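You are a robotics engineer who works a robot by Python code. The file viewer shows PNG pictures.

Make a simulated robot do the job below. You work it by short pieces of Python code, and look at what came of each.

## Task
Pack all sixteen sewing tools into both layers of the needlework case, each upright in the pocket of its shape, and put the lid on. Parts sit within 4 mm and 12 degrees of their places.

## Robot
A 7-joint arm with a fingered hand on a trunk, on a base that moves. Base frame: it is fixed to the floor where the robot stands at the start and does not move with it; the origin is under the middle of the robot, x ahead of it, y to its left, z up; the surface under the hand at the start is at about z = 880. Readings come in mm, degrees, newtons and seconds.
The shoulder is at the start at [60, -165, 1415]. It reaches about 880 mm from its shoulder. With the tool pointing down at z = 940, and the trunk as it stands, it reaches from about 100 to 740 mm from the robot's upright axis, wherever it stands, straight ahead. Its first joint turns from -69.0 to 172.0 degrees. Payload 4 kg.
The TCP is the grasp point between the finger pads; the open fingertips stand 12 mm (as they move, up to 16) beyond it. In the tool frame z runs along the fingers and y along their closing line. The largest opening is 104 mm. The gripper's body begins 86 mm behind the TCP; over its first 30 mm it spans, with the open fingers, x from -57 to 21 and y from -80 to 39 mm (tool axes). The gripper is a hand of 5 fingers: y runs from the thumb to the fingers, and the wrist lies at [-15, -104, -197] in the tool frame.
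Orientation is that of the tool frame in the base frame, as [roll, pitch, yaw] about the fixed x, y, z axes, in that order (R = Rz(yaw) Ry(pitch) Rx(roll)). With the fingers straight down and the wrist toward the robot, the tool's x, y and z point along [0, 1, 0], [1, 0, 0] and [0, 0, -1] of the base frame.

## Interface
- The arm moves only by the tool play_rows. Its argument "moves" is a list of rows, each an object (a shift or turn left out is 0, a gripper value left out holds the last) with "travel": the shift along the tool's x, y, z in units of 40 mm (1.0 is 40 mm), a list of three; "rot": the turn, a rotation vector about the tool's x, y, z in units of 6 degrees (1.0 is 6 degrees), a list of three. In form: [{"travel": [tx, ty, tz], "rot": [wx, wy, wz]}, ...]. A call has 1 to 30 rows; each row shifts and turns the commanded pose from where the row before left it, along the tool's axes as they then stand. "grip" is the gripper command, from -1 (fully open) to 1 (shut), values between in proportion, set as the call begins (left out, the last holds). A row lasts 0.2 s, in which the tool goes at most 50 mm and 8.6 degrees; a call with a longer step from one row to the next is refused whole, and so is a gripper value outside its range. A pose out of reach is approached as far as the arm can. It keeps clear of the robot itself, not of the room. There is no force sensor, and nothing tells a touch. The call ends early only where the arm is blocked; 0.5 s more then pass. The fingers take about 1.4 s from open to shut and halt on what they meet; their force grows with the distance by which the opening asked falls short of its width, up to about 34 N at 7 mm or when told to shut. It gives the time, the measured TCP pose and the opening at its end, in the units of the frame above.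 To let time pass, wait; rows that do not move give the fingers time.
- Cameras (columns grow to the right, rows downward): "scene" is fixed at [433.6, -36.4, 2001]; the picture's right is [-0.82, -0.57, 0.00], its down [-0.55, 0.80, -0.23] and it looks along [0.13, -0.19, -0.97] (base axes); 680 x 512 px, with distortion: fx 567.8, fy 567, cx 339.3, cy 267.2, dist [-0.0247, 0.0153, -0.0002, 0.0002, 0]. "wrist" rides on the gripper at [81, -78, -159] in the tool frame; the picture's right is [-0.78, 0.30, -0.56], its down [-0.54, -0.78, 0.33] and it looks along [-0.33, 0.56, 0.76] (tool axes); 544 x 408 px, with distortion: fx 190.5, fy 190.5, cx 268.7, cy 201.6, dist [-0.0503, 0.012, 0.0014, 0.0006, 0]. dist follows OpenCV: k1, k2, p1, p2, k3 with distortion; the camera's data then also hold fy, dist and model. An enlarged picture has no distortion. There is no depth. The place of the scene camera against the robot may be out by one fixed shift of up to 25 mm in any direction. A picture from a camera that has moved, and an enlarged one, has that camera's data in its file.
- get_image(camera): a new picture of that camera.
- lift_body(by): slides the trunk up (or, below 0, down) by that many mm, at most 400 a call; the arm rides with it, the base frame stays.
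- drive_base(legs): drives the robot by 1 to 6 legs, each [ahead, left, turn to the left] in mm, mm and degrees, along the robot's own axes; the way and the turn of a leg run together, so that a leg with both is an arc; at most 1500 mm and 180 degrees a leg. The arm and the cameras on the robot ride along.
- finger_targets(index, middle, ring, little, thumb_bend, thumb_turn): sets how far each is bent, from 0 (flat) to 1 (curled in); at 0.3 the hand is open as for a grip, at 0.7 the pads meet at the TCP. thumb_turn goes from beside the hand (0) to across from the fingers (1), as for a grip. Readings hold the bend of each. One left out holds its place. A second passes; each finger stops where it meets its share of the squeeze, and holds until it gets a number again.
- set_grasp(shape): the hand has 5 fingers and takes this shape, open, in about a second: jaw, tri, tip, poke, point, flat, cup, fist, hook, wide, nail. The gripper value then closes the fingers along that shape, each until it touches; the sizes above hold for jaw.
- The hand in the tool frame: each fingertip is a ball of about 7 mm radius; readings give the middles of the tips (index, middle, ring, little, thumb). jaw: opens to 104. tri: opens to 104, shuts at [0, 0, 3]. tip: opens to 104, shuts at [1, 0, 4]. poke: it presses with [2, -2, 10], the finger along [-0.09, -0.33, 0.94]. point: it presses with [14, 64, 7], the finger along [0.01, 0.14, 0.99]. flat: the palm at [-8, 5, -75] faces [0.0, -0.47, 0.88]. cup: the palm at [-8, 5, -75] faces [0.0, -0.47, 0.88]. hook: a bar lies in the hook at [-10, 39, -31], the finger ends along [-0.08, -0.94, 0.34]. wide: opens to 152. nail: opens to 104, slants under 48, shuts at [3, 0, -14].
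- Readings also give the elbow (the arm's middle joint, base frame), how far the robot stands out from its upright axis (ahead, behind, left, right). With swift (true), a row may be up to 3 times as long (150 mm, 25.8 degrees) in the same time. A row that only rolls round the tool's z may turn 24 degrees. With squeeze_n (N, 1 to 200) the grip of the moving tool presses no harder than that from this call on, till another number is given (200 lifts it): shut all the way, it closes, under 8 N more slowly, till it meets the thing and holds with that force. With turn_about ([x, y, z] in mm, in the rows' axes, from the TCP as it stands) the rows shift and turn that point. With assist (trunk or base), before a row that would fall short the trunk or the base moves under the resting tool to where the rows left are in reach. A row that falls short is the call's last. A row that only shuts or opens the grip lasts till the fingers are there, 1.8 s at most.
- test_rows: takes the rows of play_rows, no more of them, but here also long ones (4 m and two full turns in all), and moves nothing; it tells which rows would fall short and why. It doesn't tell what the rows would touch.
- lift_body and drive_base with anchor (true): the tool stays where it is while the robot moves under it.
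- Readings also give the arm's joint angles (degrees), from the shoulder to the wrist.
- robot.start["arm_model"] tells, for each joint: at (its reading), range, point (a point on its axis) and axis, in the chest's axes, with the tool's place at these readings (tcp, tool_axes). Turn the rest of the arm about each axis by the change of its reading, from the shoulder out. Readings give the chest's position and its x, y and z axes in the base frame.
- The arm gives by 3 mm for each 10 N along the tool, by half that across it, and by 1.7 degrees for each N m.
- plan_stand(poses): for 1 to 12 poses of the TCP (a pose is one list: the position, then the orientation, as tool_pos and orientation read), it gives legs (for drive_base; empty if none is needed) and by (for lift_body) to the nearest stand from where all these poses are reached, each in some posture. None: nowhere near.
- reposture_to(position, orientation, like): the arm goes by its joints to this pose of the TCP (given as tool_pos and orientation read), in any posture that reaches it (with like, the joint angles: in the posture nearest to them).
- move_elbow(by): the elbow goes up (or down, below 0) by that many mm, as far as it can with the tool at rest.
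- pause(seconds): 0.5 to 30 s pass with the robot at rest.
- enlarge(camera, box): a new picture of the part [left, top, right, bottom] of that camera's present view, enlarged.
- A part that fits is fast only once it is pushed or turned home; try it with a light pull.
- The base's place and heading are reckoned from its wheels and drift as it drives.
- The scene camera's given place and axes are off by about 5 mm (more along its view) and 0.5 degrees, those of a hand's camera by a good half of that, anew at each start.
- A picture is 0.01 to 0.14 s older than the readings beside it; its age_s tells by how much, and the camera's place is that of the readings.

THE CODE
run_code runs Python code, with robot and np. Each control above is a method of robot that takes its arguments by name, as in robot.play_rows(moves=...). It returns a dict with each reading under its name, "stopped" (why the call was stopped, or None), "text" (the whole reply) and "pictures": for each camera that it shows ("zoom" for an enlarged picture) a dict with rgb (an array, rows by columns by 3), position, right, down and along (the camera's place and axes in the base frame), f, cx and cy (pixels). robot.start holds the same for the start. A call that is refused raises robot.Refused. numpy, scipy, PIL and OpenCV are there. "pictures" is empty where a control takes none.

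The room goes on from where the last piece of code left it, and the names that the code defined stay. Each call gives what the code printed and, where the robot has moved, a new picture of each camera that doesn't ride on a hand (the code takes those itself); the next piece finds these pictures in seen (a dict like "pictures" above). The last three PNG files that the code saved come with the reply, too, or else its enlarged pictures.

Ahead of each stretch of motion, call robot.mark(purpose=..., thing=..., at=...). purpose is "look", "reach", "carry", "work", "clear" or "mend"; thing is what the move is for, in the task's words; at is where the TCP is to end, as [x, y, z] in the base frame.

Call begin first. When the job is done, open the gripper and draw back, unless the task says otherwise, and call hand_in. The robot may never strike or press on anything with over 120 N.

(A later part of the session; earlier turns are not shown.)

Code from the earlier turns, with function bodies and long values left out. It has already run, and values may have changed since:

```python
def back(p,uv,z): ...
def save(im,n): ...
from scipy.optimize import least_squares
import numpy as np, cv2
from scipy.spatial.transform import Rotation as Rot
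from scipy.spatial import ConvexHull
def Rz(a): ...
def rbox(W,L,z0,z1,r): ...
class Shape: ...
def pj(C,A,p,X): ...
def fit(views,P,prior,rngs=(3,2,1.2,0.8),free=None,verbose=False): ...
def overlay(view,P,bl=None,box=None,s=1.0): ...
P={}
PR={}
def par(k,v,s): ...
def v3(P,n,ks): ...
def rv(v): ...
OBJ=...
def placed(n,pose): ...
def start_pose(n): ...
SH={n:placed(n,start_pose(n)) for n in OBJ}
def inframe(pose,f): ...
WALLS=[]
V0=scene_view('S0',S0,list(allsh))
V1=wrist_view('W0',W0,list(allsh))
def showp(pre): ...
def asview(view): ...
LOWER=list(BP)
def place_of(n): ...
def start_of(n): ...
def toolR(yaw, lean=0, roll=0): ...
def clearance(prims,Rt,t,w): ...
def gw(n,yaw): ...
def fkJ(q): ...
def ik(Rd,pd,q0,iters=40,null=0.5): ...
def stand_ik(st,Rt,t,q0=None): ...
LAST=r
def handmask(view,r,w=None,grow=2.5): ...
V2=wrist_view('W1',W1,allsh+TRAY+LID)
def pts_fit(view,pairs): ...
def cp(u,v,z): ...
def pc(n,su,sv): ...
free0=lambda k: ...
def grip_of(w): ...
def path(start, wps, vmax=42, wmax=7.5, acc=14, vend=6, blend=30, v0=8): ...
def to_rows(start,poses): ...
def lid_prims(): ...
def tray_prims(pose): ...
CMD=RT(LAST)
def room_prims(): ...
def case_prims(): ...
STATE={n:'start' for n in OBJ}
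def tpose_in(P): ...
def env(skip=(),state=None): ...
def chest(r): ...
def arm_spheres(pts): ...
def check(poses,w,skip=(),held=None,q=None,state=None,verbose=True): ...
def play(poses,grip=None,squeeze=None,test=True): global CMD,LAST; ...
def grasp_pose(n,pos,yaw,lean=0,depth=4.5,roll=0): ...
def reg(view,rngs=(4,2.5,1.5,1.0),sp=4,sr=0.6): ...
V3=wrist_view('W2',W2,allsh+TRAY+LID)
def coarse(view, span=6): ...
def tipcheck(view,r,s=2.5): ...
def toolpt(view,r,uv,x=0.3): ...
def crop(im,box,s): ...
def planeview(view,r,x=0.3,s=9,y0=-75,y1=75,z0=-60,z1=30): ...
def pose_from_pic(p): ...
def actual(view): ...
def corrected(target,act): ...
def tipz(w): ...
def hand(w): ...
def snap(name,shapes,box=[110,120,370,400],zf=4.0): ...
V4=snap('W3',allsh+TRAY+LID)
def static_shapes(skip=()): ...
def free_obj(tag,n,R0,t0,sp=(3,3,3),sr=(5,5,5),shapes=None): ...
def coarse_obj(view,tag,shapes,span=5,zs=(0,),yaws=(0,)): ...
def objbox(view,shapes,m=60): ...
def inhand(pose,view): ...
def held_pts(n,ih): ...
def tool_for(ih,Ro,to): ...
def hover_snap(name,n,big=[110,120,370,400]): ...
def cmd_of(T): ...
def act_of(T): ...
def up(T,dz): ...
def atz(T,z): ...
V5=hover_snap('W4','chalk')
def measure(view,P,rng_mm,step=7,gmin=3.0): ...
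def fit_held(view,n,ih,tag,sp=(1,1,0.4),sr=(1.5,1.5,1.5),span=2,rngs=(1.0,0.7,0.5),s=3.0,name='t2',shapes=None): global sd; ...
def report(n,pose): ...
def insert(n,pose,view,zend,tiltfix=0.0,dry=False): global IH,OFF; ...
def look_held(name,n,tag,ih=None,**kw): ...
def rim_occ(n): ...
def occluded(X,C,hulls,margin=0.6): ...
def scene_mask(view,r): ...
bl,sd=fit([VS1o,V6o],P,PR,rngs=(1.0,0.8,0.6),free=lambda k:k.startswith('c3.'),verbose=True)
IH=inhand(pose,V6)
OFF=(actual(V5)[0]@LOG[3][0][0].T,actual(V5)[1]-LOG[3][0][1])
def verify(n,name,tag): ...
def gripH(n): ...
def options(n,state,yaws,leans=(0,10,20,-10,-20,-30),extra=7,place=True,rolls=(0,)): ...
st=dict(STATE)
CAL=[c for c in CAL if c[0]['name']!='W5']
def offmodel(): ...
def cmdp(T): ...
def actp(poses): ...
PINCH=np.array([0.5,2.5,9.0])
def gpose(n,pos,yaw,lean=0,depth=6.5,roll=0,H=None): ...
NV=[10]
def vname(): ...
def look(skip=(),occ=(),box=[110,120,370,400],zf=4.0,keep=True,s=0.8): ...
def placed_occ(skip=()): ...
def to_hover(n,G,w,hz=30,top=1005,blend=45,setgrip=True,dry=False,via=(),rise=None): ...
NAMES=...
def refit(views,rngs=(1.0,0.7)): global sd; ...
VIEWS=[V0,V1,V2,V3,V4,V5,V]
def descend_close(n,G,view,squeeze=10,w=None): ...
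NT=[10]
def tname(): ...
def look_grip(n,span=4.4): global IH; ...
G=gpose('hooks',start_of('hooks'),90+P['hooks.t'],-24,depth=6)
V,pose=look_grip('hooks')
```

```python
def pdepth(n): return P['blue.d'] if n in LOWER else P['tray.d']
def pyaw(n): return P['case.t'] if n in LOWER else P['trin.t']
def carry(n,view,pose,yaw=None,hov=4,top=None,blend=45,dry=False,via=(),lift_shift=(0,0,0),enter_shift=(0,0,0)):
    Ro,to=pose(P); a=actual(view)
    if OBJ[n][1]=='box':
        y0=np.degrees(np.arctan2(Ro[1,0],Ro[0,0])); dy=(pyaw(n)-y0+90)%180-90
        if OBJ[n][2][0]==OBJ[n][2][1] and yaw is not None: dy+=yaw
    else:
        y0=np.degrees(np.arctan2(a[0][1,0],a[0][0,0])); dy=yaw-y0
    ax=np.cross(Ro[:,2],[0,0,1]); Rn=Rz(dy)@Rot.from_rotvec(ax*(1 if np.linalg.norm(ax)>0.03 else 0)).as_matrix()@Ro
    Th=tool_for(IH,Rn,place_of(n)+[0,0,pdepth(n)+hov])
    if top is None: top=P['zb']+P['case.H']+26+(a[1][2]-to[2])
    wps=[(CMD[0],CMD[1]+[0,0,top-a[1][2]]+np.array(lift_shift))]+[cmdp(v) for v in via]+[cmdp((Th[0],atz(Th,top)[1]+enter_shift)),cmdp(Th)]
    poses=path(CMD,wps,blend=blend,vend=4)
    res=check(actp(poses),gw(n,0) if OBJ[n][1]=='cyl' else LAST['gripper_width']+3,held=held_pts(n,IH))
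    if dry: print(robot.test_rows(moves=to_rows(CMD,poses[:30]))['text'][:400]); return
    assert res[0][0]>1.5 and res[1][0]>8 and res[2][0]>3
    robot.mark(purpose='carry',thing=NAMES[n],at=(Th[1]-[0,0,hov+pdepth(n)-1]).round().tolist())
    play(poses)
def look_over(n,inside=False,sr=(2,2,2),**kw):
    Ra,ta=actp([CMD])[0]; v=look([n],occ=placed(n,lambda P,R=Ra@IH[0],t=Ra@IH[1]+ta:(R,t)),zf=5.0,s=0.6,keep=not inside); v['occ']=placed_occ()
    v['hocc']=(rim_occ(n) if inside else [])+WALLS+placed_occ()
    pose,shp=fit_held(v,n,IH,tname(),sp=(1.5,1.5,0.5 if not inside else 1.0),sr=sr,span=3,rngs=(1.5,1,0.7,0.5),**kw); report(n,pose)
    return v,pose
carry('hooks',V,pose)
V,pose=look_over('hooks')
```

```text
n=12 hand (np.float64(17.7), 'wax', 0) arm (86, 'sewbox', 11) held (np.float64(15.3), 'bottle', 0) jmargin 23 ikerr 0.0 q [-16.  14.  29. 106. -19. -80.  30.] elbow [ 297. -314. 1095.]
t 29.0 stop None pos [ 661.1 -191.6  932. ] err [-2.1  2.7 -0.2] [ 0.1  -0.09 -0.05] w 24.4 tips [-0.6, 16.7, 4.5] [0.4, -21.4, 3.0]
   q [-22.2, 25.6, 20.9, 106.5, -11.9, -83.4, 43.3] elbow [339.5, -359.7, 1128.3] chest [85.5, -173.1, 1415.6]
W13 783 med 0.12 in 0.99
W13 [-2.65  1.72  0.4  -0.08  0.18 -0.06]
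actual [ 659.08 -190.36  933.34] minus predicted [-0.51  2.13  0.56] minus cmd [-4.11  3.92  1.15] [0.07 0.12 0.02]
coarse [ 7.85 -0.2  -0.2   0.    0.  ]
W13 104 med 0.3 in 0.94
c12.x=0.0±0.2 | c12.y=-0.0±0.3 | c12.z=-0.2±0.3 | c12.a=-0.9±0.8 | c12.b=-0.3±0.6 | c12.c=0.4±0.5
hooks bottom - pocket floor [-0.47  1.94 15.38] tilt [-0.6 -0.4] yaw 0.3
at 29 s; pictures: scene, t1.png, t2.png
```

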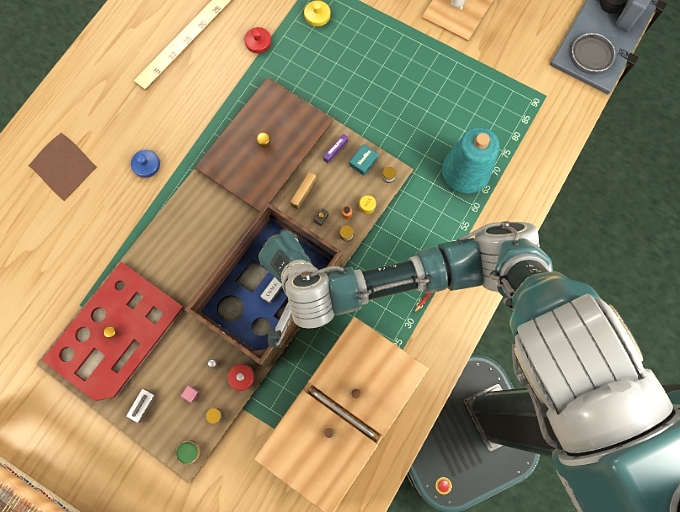

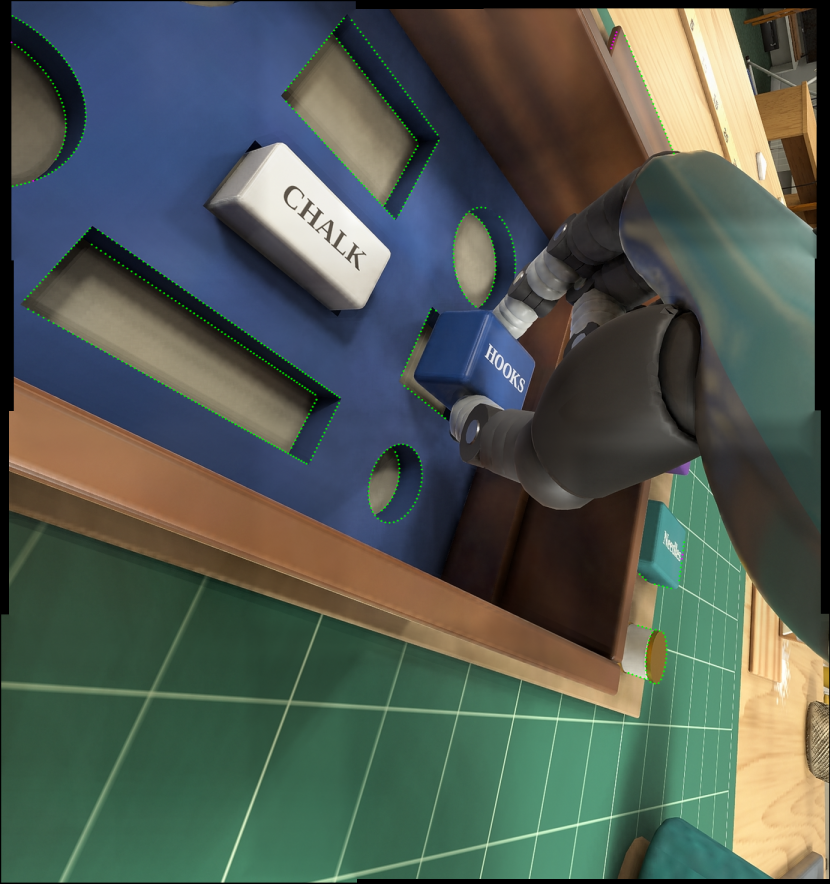

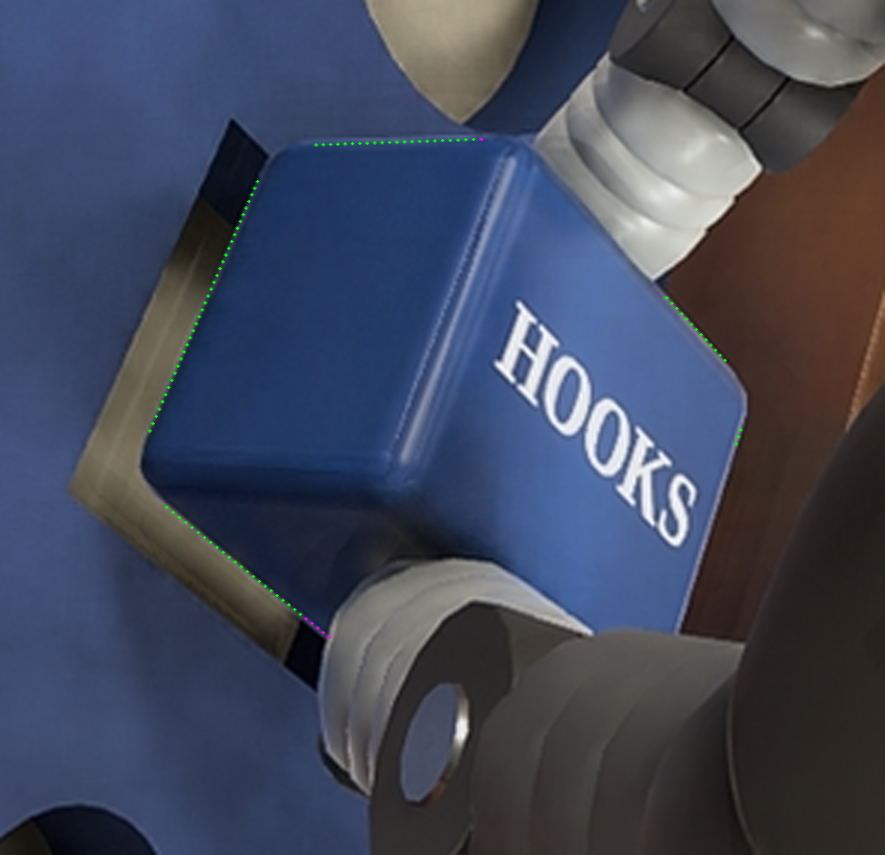

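```python
def target_R(n,Ro,tiltfix=0.0):
    ax=np.cross(Ro[:,2],[0,0,1]); Rn=Rot.from_rotvec(ax*tiltfix).as_matrix()@Ro
    if OBJ[n][1]=='box':
        yaw=(np.degrees(np.arctan2(Rn[1,0],Rn[0,0]))-pyaw(n)+90)%180-90
        if abs(yaw)>45: yaw-=90*np.sign(yaw)
        Rn=Rz(-yaw)@Rn
    return Rn
def move_obj(n,view,pose,zs,tiltfix=0.0,xy=1.0,bias=(0,0),mark=None):
    global OFF,IH
    act=actual(view); OFF=(act[0]@CMD[0].T,act[1]-CMD[1]); IH=inhand(pose,view); Ro,to=pose(P); Rn=target_R(n,Ro,tiltfix)
    base=place_of(n)+np.r_[bias,0]; base[:2]=to[:2]+xy*(base[:2]-to[:2])
    poses=[cmd_of(tool_for(IH,Rn,base+[0,0,z])) for z in zs]
    res=check([act_of(p) for p in poses],LAST['gripper_width']+3); assert res[0][0]>0.5
    play(poses)
move_obj('hooks',V,pose,[14.2,13.2,12.6])
V,pose=look_over('hooks')
```

```text
n=3 hand (np.float64(20.5), 'wall', 2) arm (92, 'sewbox', 2) held  jmargin 32 ikerr 0.0 q [-22.  24.  22. 106. -13. -82.  42.] elbow [ 333. -355. 1123.]
t 30.7 stop None pos [ 661.9 -196.4  929.8] err [-1.8 -0.2  0.4] [ 0.1  -0.18  0.25] w 24.4 tips [-0.6, 16.7, 4.5] [0.4, -21.4, 3.0]
   q [-22.5, 25.5, 21.1, 106.0, -11.9, -82.6, 43.4] elbow [337.1, -362.5, 1127.1] chest [85.5, -173.1, 1415.6]
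W14 786 med 0.12 in 0.99
W14 [-3.09  1.99  0.89 -0.04  0.21 -0.07]
actual [ 659.87 -192.86  929.74] minus predicted [ 0.14 -0.1  -0.68] minus cmd [-3.81  3.37  0.33] [0.11 0.06 0.33]
coarse [ 7.7 -0.2 -0.2  0.   0. ]
W14 104 med 0.17 in 0.95
c13.x=0.2±0.2 | c13.y=-0.1±0.3 | c13.z=-0.0±0.3 | c13.a=-0.8±0.7 | c13.b=1.5±0.6 | c13.c=-1.2±0.5
hooks bottom - pocket floor [ 0.19 -0.78 11.74] tilt [-1.4  1. ] yaw -0.9
at 31 s; pictures: scene, t1.png, t2.png
```

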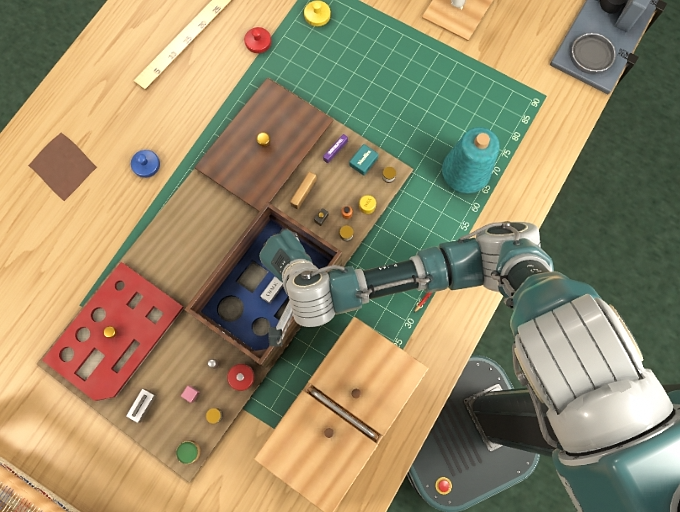

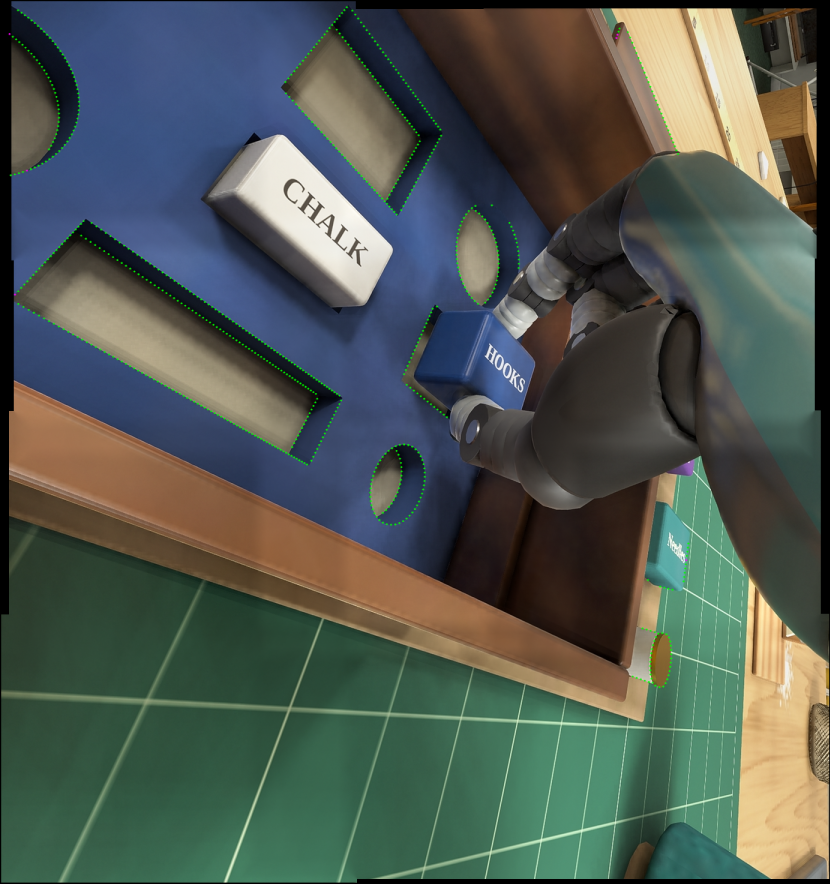

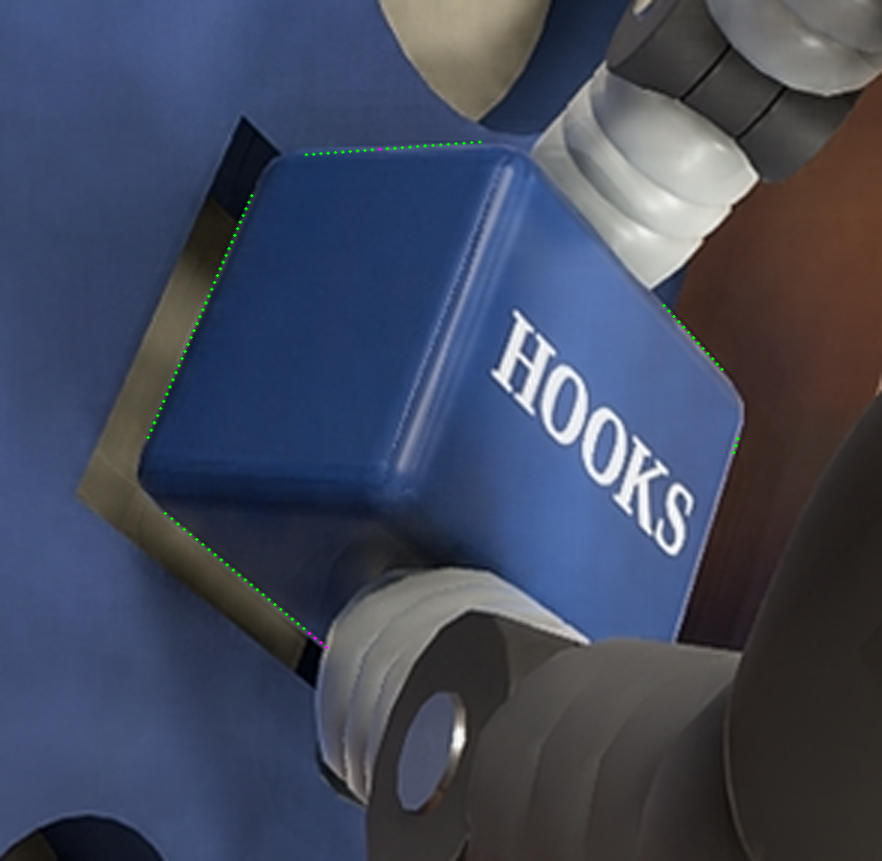

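```python
Vpick=[c[0] for c in CAL if c[0]['name']=='W12'][0]
Ra,ta=actual(Vpick); R0_,t0_=start_pose('hooks')(P); h=np.array([0,0,P['hooks.H']/2]); Ro=rv(v3(P,'c11','abc'))@R0_; to=t0_+h+v3(P,'c11','xyz')-Ro@h
IH=(Ra.T@Ro,Ra.T@(to-ta))
pose,shp=fit_held(V,'hooks',IH,tname(),sp=(0.3,0.3,0.2),sr=(0.3,0.3,0.3),span=0); report('hooks',pose)
move_obj('hooks',V,pose,[11.6,10.4,8,5,2.5,1.2])
V,pose=look_over('hooks',inside=True,sr=(4,3,2))
```

```text
W14 104 med 0.2 in 0.85
c14.x=0.0±0.1 | c14.y=0.2±0.1 | c14.z=-0.0±0.2 | c14.a=-0.1±0.3 | c14.b=0.1±0.3 | c14.c=0.0±0.2
hooks bottom - pocket floor [ 0.29 -0.14 11.92] tilt [ 0.2 -0. ] yaw -0.1
n=6 hand (np.float64(15.2), 'wall', 5) arm (82, 'sewbox', 5) held  jmargin 33 ikerr 0.0 q [-21.  22.  22. 104. -14. -80.  41.] elbow [ 326. -350. 1118.]
t 32.2 stop None pos [ 660.8 -194.8  919.5] err [-2.6  1.3  0.8] [ 0.1  -0.09  0.15] w 24.4 tips [-0.6, 16.7, 4.5] [0.4, -21.4, 3.0]
   q [-22.6, 25.6, 20.1, 104.4, -12.3, -81.3, 44.7] elbow [337.1, -362.5, 1127.1] chest [85.5, -173.1, 1415.8]
W15 727 med 0.12 in 0.99
W15 [-1.81  1.4   0.56  0.    0.14 -0.06]
actual [ 658.85 -193.77  919.69] minus predicted [-0.64 -1.11  0.27] minus cmd [-4.53  2.31  0.99] [0.04 0.1  0.26]
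coarse [ 6.75 -0.6   1.    0.    0.  ]
W15 35 med 0.16 in 1.0
c15.x=-0.5±0.6 | c15.y=0.6±0.9 | c15.z=-0.2±0.7 | c15.a=-1.6±1.9 | c15.b=-1.3±1.5 | c15.c=-2.1±0.9
hooks bottom - pocket floor [-0.97 -0.87  1.72] tilt [-1.5 -1.2] yaw -2.2
at 32 s; pictures: scene, t1.png, t2.png
```

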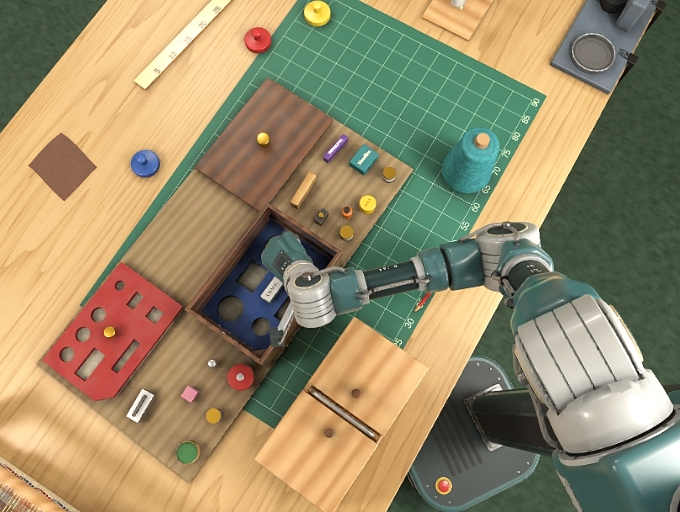

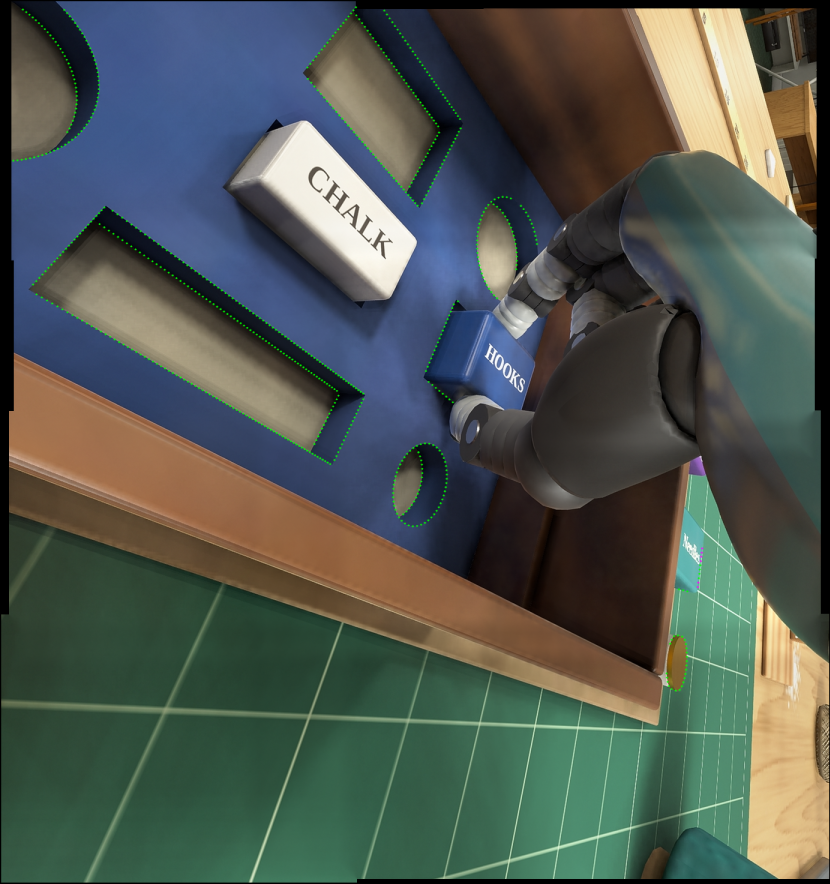

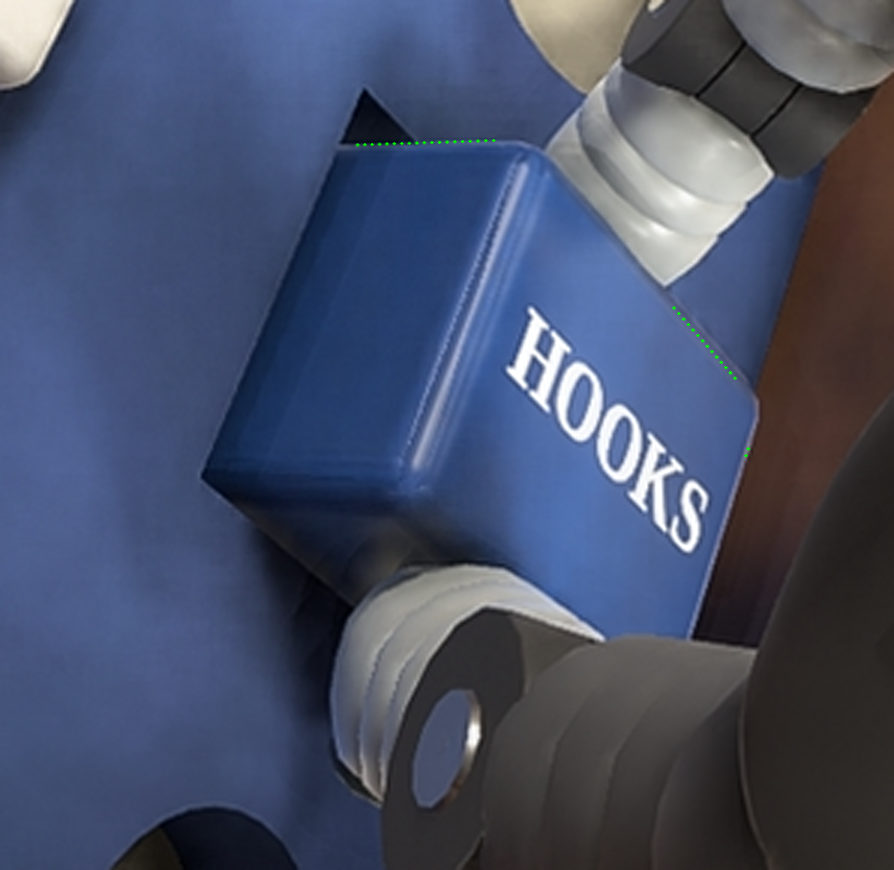

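```python
def release(n,extra=8,w=None):
    robot.mark(purpose='clear',thing=NAMES[n],at=actp([CMD])[0][1].round().tolist())
    wd=(w if w is not None else WG)+extra
    play([CMD],grip=grip_of(wd),test=False); STATE[n]='placed'
release('hooks',w=28)
G=gpose('needles',start_of('needles'),0+P['needles.t'],0,depth=5.2)
_=to_hover('needles',G,68,dry=True)
```

```text
t 33.7 stop None pos [ 661.5 -194.6  919.7] err [-1.9  1.5  1. ] [ 0.1  -0.18  0.19] w 36.1 tips [-0.2, 25.4, 4.3] [-0.4, -25.8, 3.3]
   q [-22.5, 25.7, 20.1, 104.3, -12.3, -81.2, 44.8] elbow [337.1, -362.5, 1127.1] chest [85.5, -173.1, 1415.8]
n=19 hand (np.float64(18.3), 'wall', 0) arm (75, 'sewbox', 18) held  jmargin 16 ikerr 0.0 q [  4.  16.  81.  85. -36. -87.  67.] elbow [ 364. -231. 1095.]
every row is in reach
fingertips at the last pose, as now bent (base frame): [[673.0, -478.0, 936.0], [664.0, -449.0, 988.0], [649.0, -445.0, 998.0], [638.0, -444.0, 1004.0], [674.0, -427.0, 937.0]]
at 34 s; pictures: scene
```

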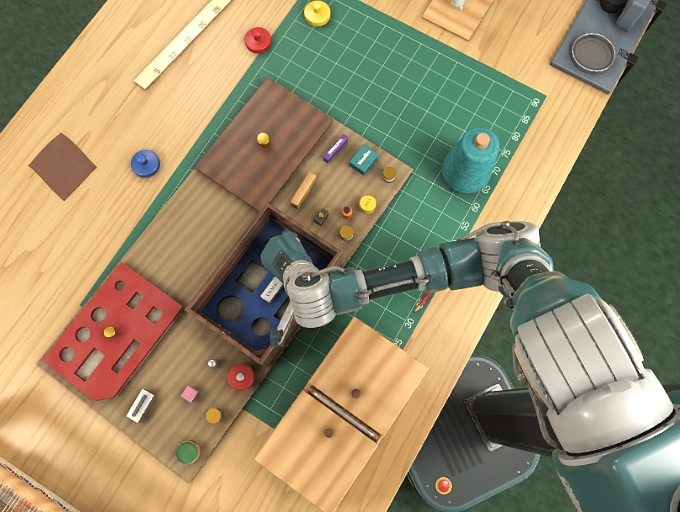

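```python
def chain(wps):
    print(robot.test_rows(moves=to_rows(CMD,wps))['text'].split('fingertips')[0][:500])
Gp=gpose('needles',place_of('needles'),0.7,0,depth=5.2)
chain([atz(CMD,1005),atz(G,1005),G,atz(G,1020),atz(Gp,1020),Gp])
to_hover('needles',G,68)
V=look(); print(offmodel()[1])
```

```text
every row is in reach

n=19 hand (np.float64(18.3), 'wall', 0) arm (75, 'sewbox', 18) held  jmargin 16 ikerr 0.0 q [  4.  16.  81.  85. -36. -87.  67.] elbow [ 364. -231. 1095.]
t 38.0 stop None pos [ 671.8 -452.5  940.5] err [-3.1  1.6  1.2] [ 0.17 -0.14  0.39] w 67.0 tips [0.4, 40.8, 4.2] [-0.2, -41.9, 3.0]
   q [-12.8, 19.5, 67.2, 86.5, -17.6, -95.4, 82.5] elbow [336.1, -322.1, 1105.3] chest [84.1, -174.0, 1415.6]
W16 413 med 0.16 in 0.87
W16 [-1.16  0.6   0.15  0.27  0.41 -0.1 ]
actual [ 669.29 -451.02  939.11] minus predicted [-4.18 -1.28 -1.4 ] minus cmd [-5.63  3.05 -0.19] [0.42 0.39 0.38]
[-2.34718216 -0.73234614 -4.73745577]
at 38 s; pictures: scene, t1.png
```

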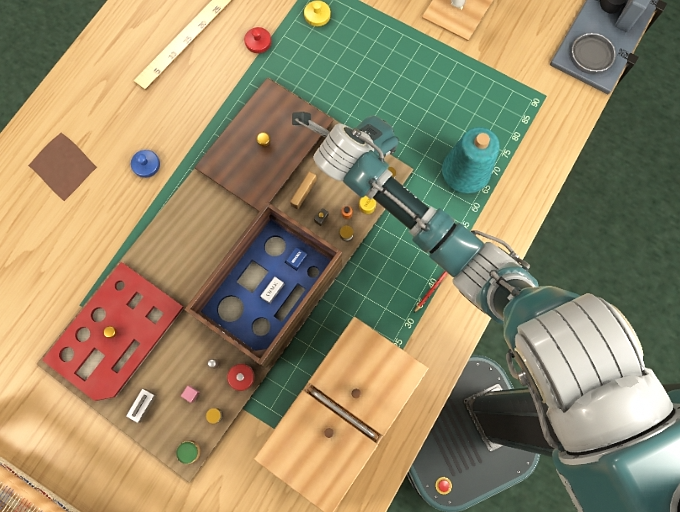

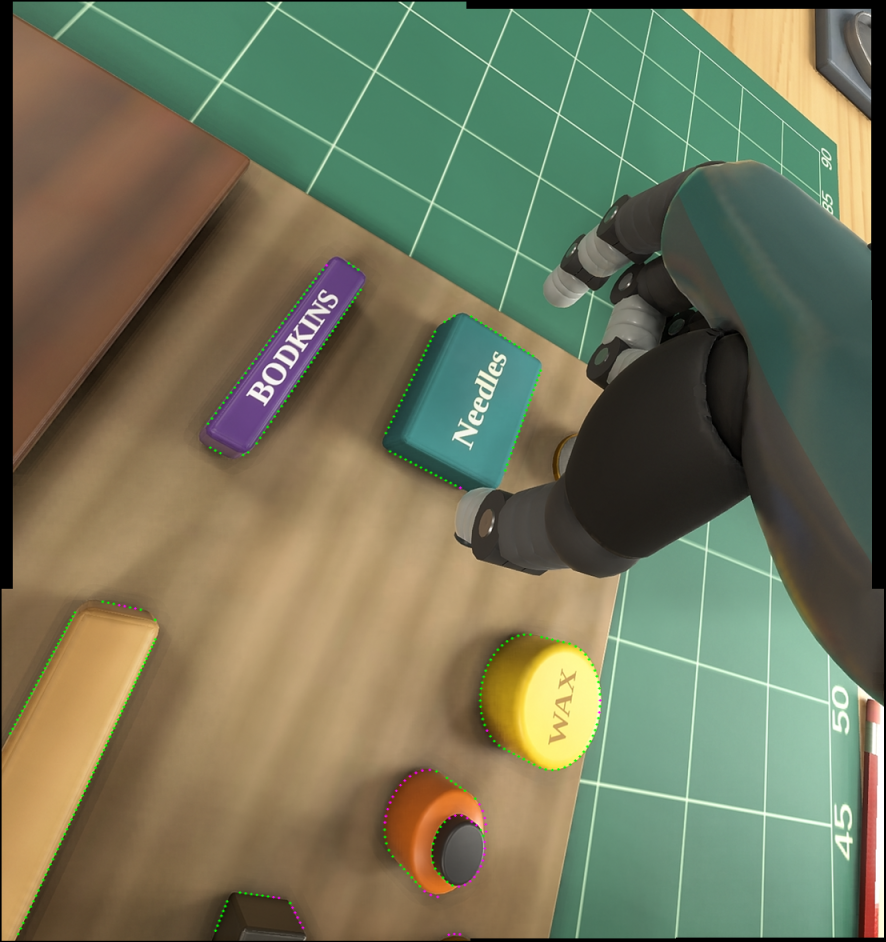

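```python
def he_solve():
    D=[(actual(v),pose_from_pic(v['p']),c) for v,c in CAL]
    def f(x):
        r=[]; Rh=rv(x[3:6]); c0=np.array([670,-120,900.])
        for a,rd,c in D:
            Rt=a[0]@Rh; tt=a[1]+a[0]@x[:3]   # true tool = registered * H
            for T,e,sp,sr in ((rd,x[6:12],0.8,0.12),(c,x[12:18],0.9,0.12)):
                Re=rv(e[3:]); r+=list((Re@(tt-c0)+c0+e[:3]-T[1])/sp)+list(np.degrees(Rot.from_matrix(Re@Rt@T[0].T).as_rotvec())/sr)
        return np.r_[r,x[:3]/3,x[3:6]/0.4,x[6:9]/6,x[9:12]/0.4,x[12:15]/6,x[15:]/0.4]
    o=least_squares(f,np.zeros(18)); cov=np.linalg.inv(o.jac.T@o.jac)
    print('true TCP in registered frame',o.x[:6].round(2),'+-',np.sqrt(np.diag(cov))[:6].round(2)); print(o.x[6:].round(2),'rms',np.sqrt(np.mean(o.fun**2)).round(2))
    return o.x
x=he_solve()
```

```text
true TCP in registered frame [1.32 1.08 2.85 0.   0.17 0.31] +- [0.41 0.46 0.83 0.05 0.05 0.06]
[ 0.64 -1.15  3.12 -0.11 -0.08  0.32  2.4  -2.28  1.88 -0.24 -0.05  0.14] rms 0.86
at 38 s; pictures: none, as the robot has not moved
```

```python
PINCH=np.array([1.7,1.8,9.0])
_hand=hand
def hand(w):
    H=_hand(w).copy(); H[:,0]+=1.3; H[:,1]+=1.3; return H
VIEWS.append(V); refit(VIEWS,(0.8,)); showp('needles')
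G=gpose('needles',start_of('needles'),0+P['needles.t'],0,depth=6.5)
descend_close('needles',G,V)
V,pose=look_grip('needles')
```

```text
S0 3482 med 0.13 in 0.94
W0 1171 med 0.23 in 0.91
W1 2551 med 0.14 in 0.91
W2 1826 med 0.1 in 0.94
W3 965 med 0.13 in 0.96
W4 898 med 0.15 in 0.92
W11 691 med 0.19 in 0.91
W16 412 med 0.1 in 0.93
needles.x=673.9±0.1 | needles.y=-452.2±0.3 | needles.W=39.8±0.2 | needles.H=21.6±0.3 | needles.t=-1.2±0.2 | needles.L=52.0±0.2 | needles.r=2.5±0.3
n=3 hand (np.float64(8.4), 'board', 2) arm (120, 'wall', 2) held  jmargin 22 ikerr 0.0 q [ -9.  19.  68.  80. -22. -90.  83.] elbow [ 342. -300. 1102.]
t 39.1 stop None pos [ 676.  -452.   910.3] err [-2.   1.6  0.9] [ 0.1  -0.09  0.14] w 67.0 tips [0.4, 40.8, 4.2] [-0.2, -41.9, 3.0]
   q [-11.4, 19.5, 66.2, 80.8, -19.0, -90.9, 85.3] elbow [336.6, -313.0, 1104.9] chest [84.1, -174.0, 1415.6]
t 40.4 stop None pos [ 676.3 -452.1  910.6] err [-1.7  1.5  1.2] [ 0.1  -0.09  0.14] w 47.4 tips [-0.1, 30.2, 3.8] [0.4, -32.6, 2.6]
   q [-11.4, 19.5, 66.2, 80.9, -19.0, -90.9, 85.3] elbow [341.5, -312.7, 1104.2] chest [84.2, -174.0, 1415.6]
W17 399 med 0.29 in 0.78
W17 [-1.46  2.55  0.08  0.37  0.06  0.05]
actual [ 673.31 -450.56  909.35] minus predicted [ 0.98 -0.18  0.  ] minus cmd [-4.68  3.   -0.05] [0.32 0.09 0.29]
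coarse [7.8 0.4 0.8 0.  0. ]
W17 121 med 0.04 in 1.0
c16.x=0.3±0.2 | c16.y=0.7±0.2 | c16.z=-0.0±0.4 | c16.a=0.1±1.0 | c16.b=-0.2±0.7 | c16.c=-0.0±0.3
in hand: bottom [ 0.9  0.9 24.2] centre at pad height [0.9 0.9 8.6] tilt [ 0.1 -0.2] dz -0.0
at 40 s; pictures: scene, t1.png, t2.png
```

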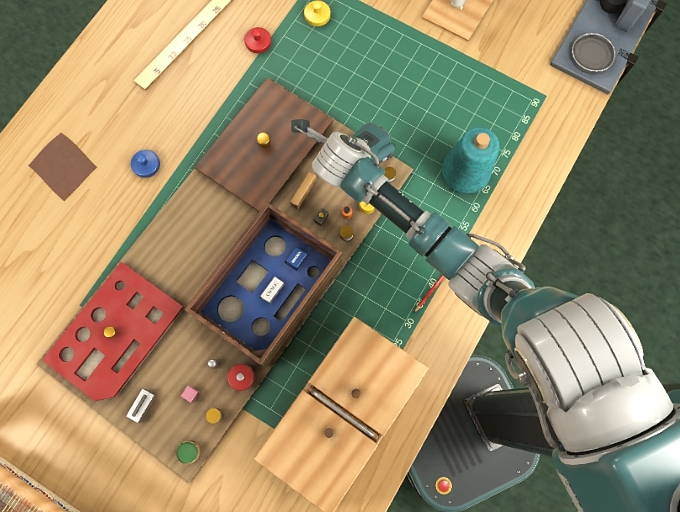

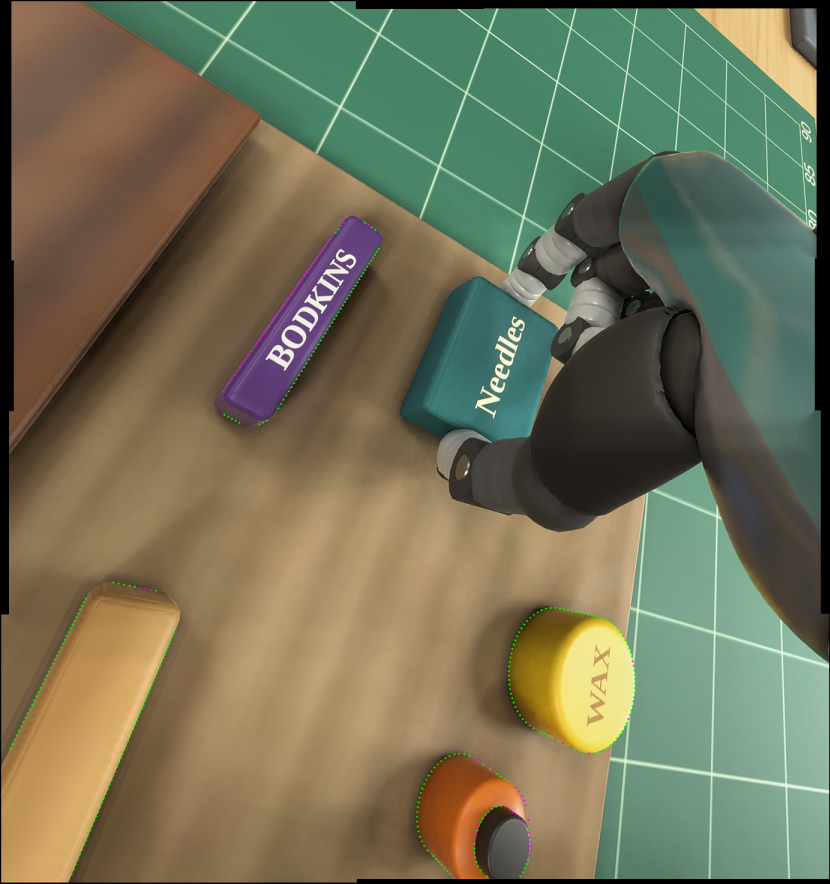

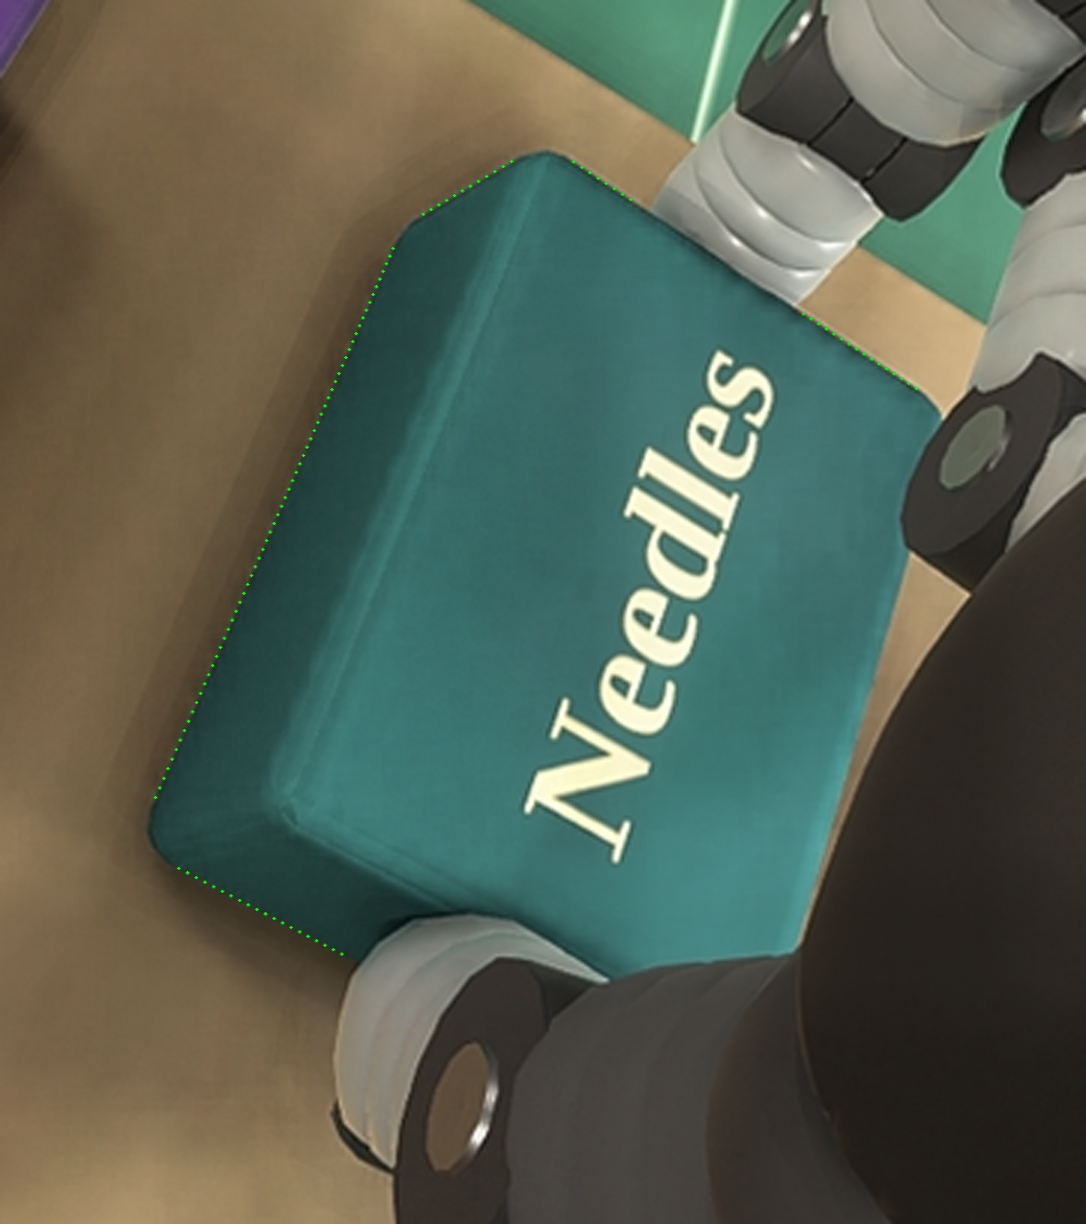

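```python
def contour(sh,P,C,A,p,step):
    pts,r=sh.fn(P); d=pts-C
    if (d[:,2]>-10).any(): return None
    h=ConvexHull(d[:,:2]/-d[:,2:]).vertices; h2=np.roll(h,-1); L3=np.linalg.norm(pts[h2]-pts[h],axis=1)
    ns=np.maximum(1,np.ceil(L3/0.25)).astype(int); k=np.repeat(np.arange(len(h)),ns); t=np.concatenate([(np.arange(n)+0.5)/n for n in ns])
    X=pts[h[k]]*(1-t[:,None])+pts[h2[k]]*t[:,None]; ok=((X-C)@A[2])>25
    ok&=(L3[k]<6)|((t*L3[k]>0.9)&((1-t)*L3[k]>0.9))
    k,t,X=k[ok],t[ok],X[ok]
    if len(k)<3: return None
    uv=pj(C,A,p,X); H,W=p['rgb'].shape[:2]; ok=(uv[:,0]>-40)&(uv[:,0]<W+40)&(uv[:,1]>-40)&(uv[:,1]<H+40); k,t,uv=k[ok],t[ok],uv[ok]
    if len(k)<3: return None
    cum=np.r_[0,np.cumsum(np.minimum(np.linalg.norm(np.diff(uv,axis=0),axis=1),step))]; st=np.clip(step,cum[-1]/260,max(cum[-1]/24,1))
    I=np.unique(np.searchsorted(cum,np.arange(st/2,cum[-1],st))); k,t=k[I],t[I]; i,j=h[k],h2[k]
    m=np.cross(pts[i]-C,pts[j]-C); m/=np.linalg.norm(m,axis=1)[:,None]; m*=-np.sign(m@(pts.mean(0)-C))[:,None]
    n=(m@A.T)[:,:2]; n/=np.linalg.norm(n,axis=1)[:,None]
    return dict(i=i,j=j,t=t,n=n,m=m)
s_=asview(V0); cs=[back(s_,np.array(uv)*2,P['zb']) for uv in [(1158,302),(484,1246),(22,888)]]; print(np.round(cs,1))
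cen=(cs[0]+cs[2])/2; par('bd.x',cen[0],20); par('bd.y',cen[1],20); par('bd.t',0.7,2); par('bd.W',np.linalg.norm(cs[2]-cs[1]),10); par('bd.L',np.linalg.norm(cs[0]-cs[1]),10); par('bd.h',6,2)
BOARD=[Shape('board',inframe(lambda P:(Rz(P['bd.t']),np.array([P['bd.x'],P['bd.y'],P['zb']])),lambda P:(rbox(P['bd.W'],P['bd.L'],-P['bd.h'],0,1.0),1.0)),solid=False,w=0.4)]
for v in VIEWS: v['shapes']=v['shapes']+BOARD
bl,sd=fit([dict(v,shapes=BOARD,occ=v['shapes'][:-1]) for v in VIEWS],P,PR,rngs=(3,2,1),free=lambda k:k.startswith('bd.')); showp('bd')
_ss=static_shapes
def static_shapes(skip=()): return _ss(skip)+BOARD
refit(VIEWS,(1.0,0.7)); showp('bd'); showp('lid'); showp('case')
bl=measure(VIEWS[-1],P,0.8); save(overlay(VIEWS[-1],P,bl,None,0.8),'t3')
IH0=IH
carry('needles',V,pose,hov=3.5)
V,pose=look_over('needles',sr=(1,1,1))
```

```text
[[ 579.6 -499.8  885.1]
 [ 570.   259.2  885.1]
 [ 950.5  263.6  885.1]]
bd.x=765.0±0.1 | bd.y=-117.1±0.0 | bd.t=0.7±0.0 | bd.W=380.7±0.1 | bd.L=761.2±0.1 | bd.h=8.4±0.2
S0 3816 med 0.13 in 0.93
W0 1470 med 0.23 in 0.91
W1 2824 med 0.15 in 0.93
W2 2055 med 0.1 in 0.92
W3 1086 med 0.13 in 0.96
W4 1150 med 0.14 in 0.94
W11 955 med 0.17 in 0.94
W16 651 med 0.13 in 0.96
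bd.x=764.9±0.1 | bd.y=-117.2±0.1 | bd.t=0.7±0.0 | bd.W=380.5±0.4 | bd.L=761.3±0.7 | bd.h=8.5±0.2
lid.x=865.8±0.2 | lid.y=-361.8±0.2 | lid.t=0.7±0.0 | lid.W=174.3±0.2 | lid.L=255.2±0.3 | lid.H=13.2±0.2 | lid.h=2.8±0.2
case.x=670.0 | case.y=-118.6 | case.t=0.7 | case.W=176.5±0.2 | case.L=256.0±0.3 | case.H=81.4±0.1 | case.w=7.9±0.0
n=15 hand (np.float64(23.5), 'board', 0) arm (35, 'handle', 10) held (np.float64(19.2), 'chalk', 13) jmargin 5 ikerr 0.0 q [ 35.   1.  63.  72. -67. -91.  91.] elbow [ 373.  -36. 1143.]
t 43.9 stop None pos [ 713.2 -118.8  929. ] err [-0.7  1.5 -0.2] [ 0.08 -0.31  0.09] w 45.6 tips [-0.1, 30.2, 3.8] [-1.0, -31.7, 3.2]
   q [25.1, 7.4, 46.3, 73.0, -50.0, -101.9, 97.7] elbow [380.2, -93.5, 1116.5] chest [85.8, -171.4, 1415.0]
W18 829 med 0.28 in 0.86
W18 [-1.98  3.96 -0.62  0.12  0.   -0.11]
actual [ 710.69 -116.06  929.55] minus predicted [ 1.65  0.92 -0.2 ] minus cmd [-3.26  4.23  0.33] [ 0.14 -0.23  0.18]
coarse [ 6.95 -0.6  -0.2   0.    0.  ]
W18 53 med 0.09 in 1.0
c17.x=-0.6±0.2 | c17.y=-0.4±0.2 | c17.z=-0.1±0.4 | c17.a=0.2±0.9 | c17.b=0.3±0.8 | c17.c=0.3±0.5
needles bottom - pocket floor [ 1.14  0.62 14.13] tilt [ 0.4 -0.2] yaw 0.2
at 44 s; pictures: scene, t3.png, t1.png, t2.png
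```

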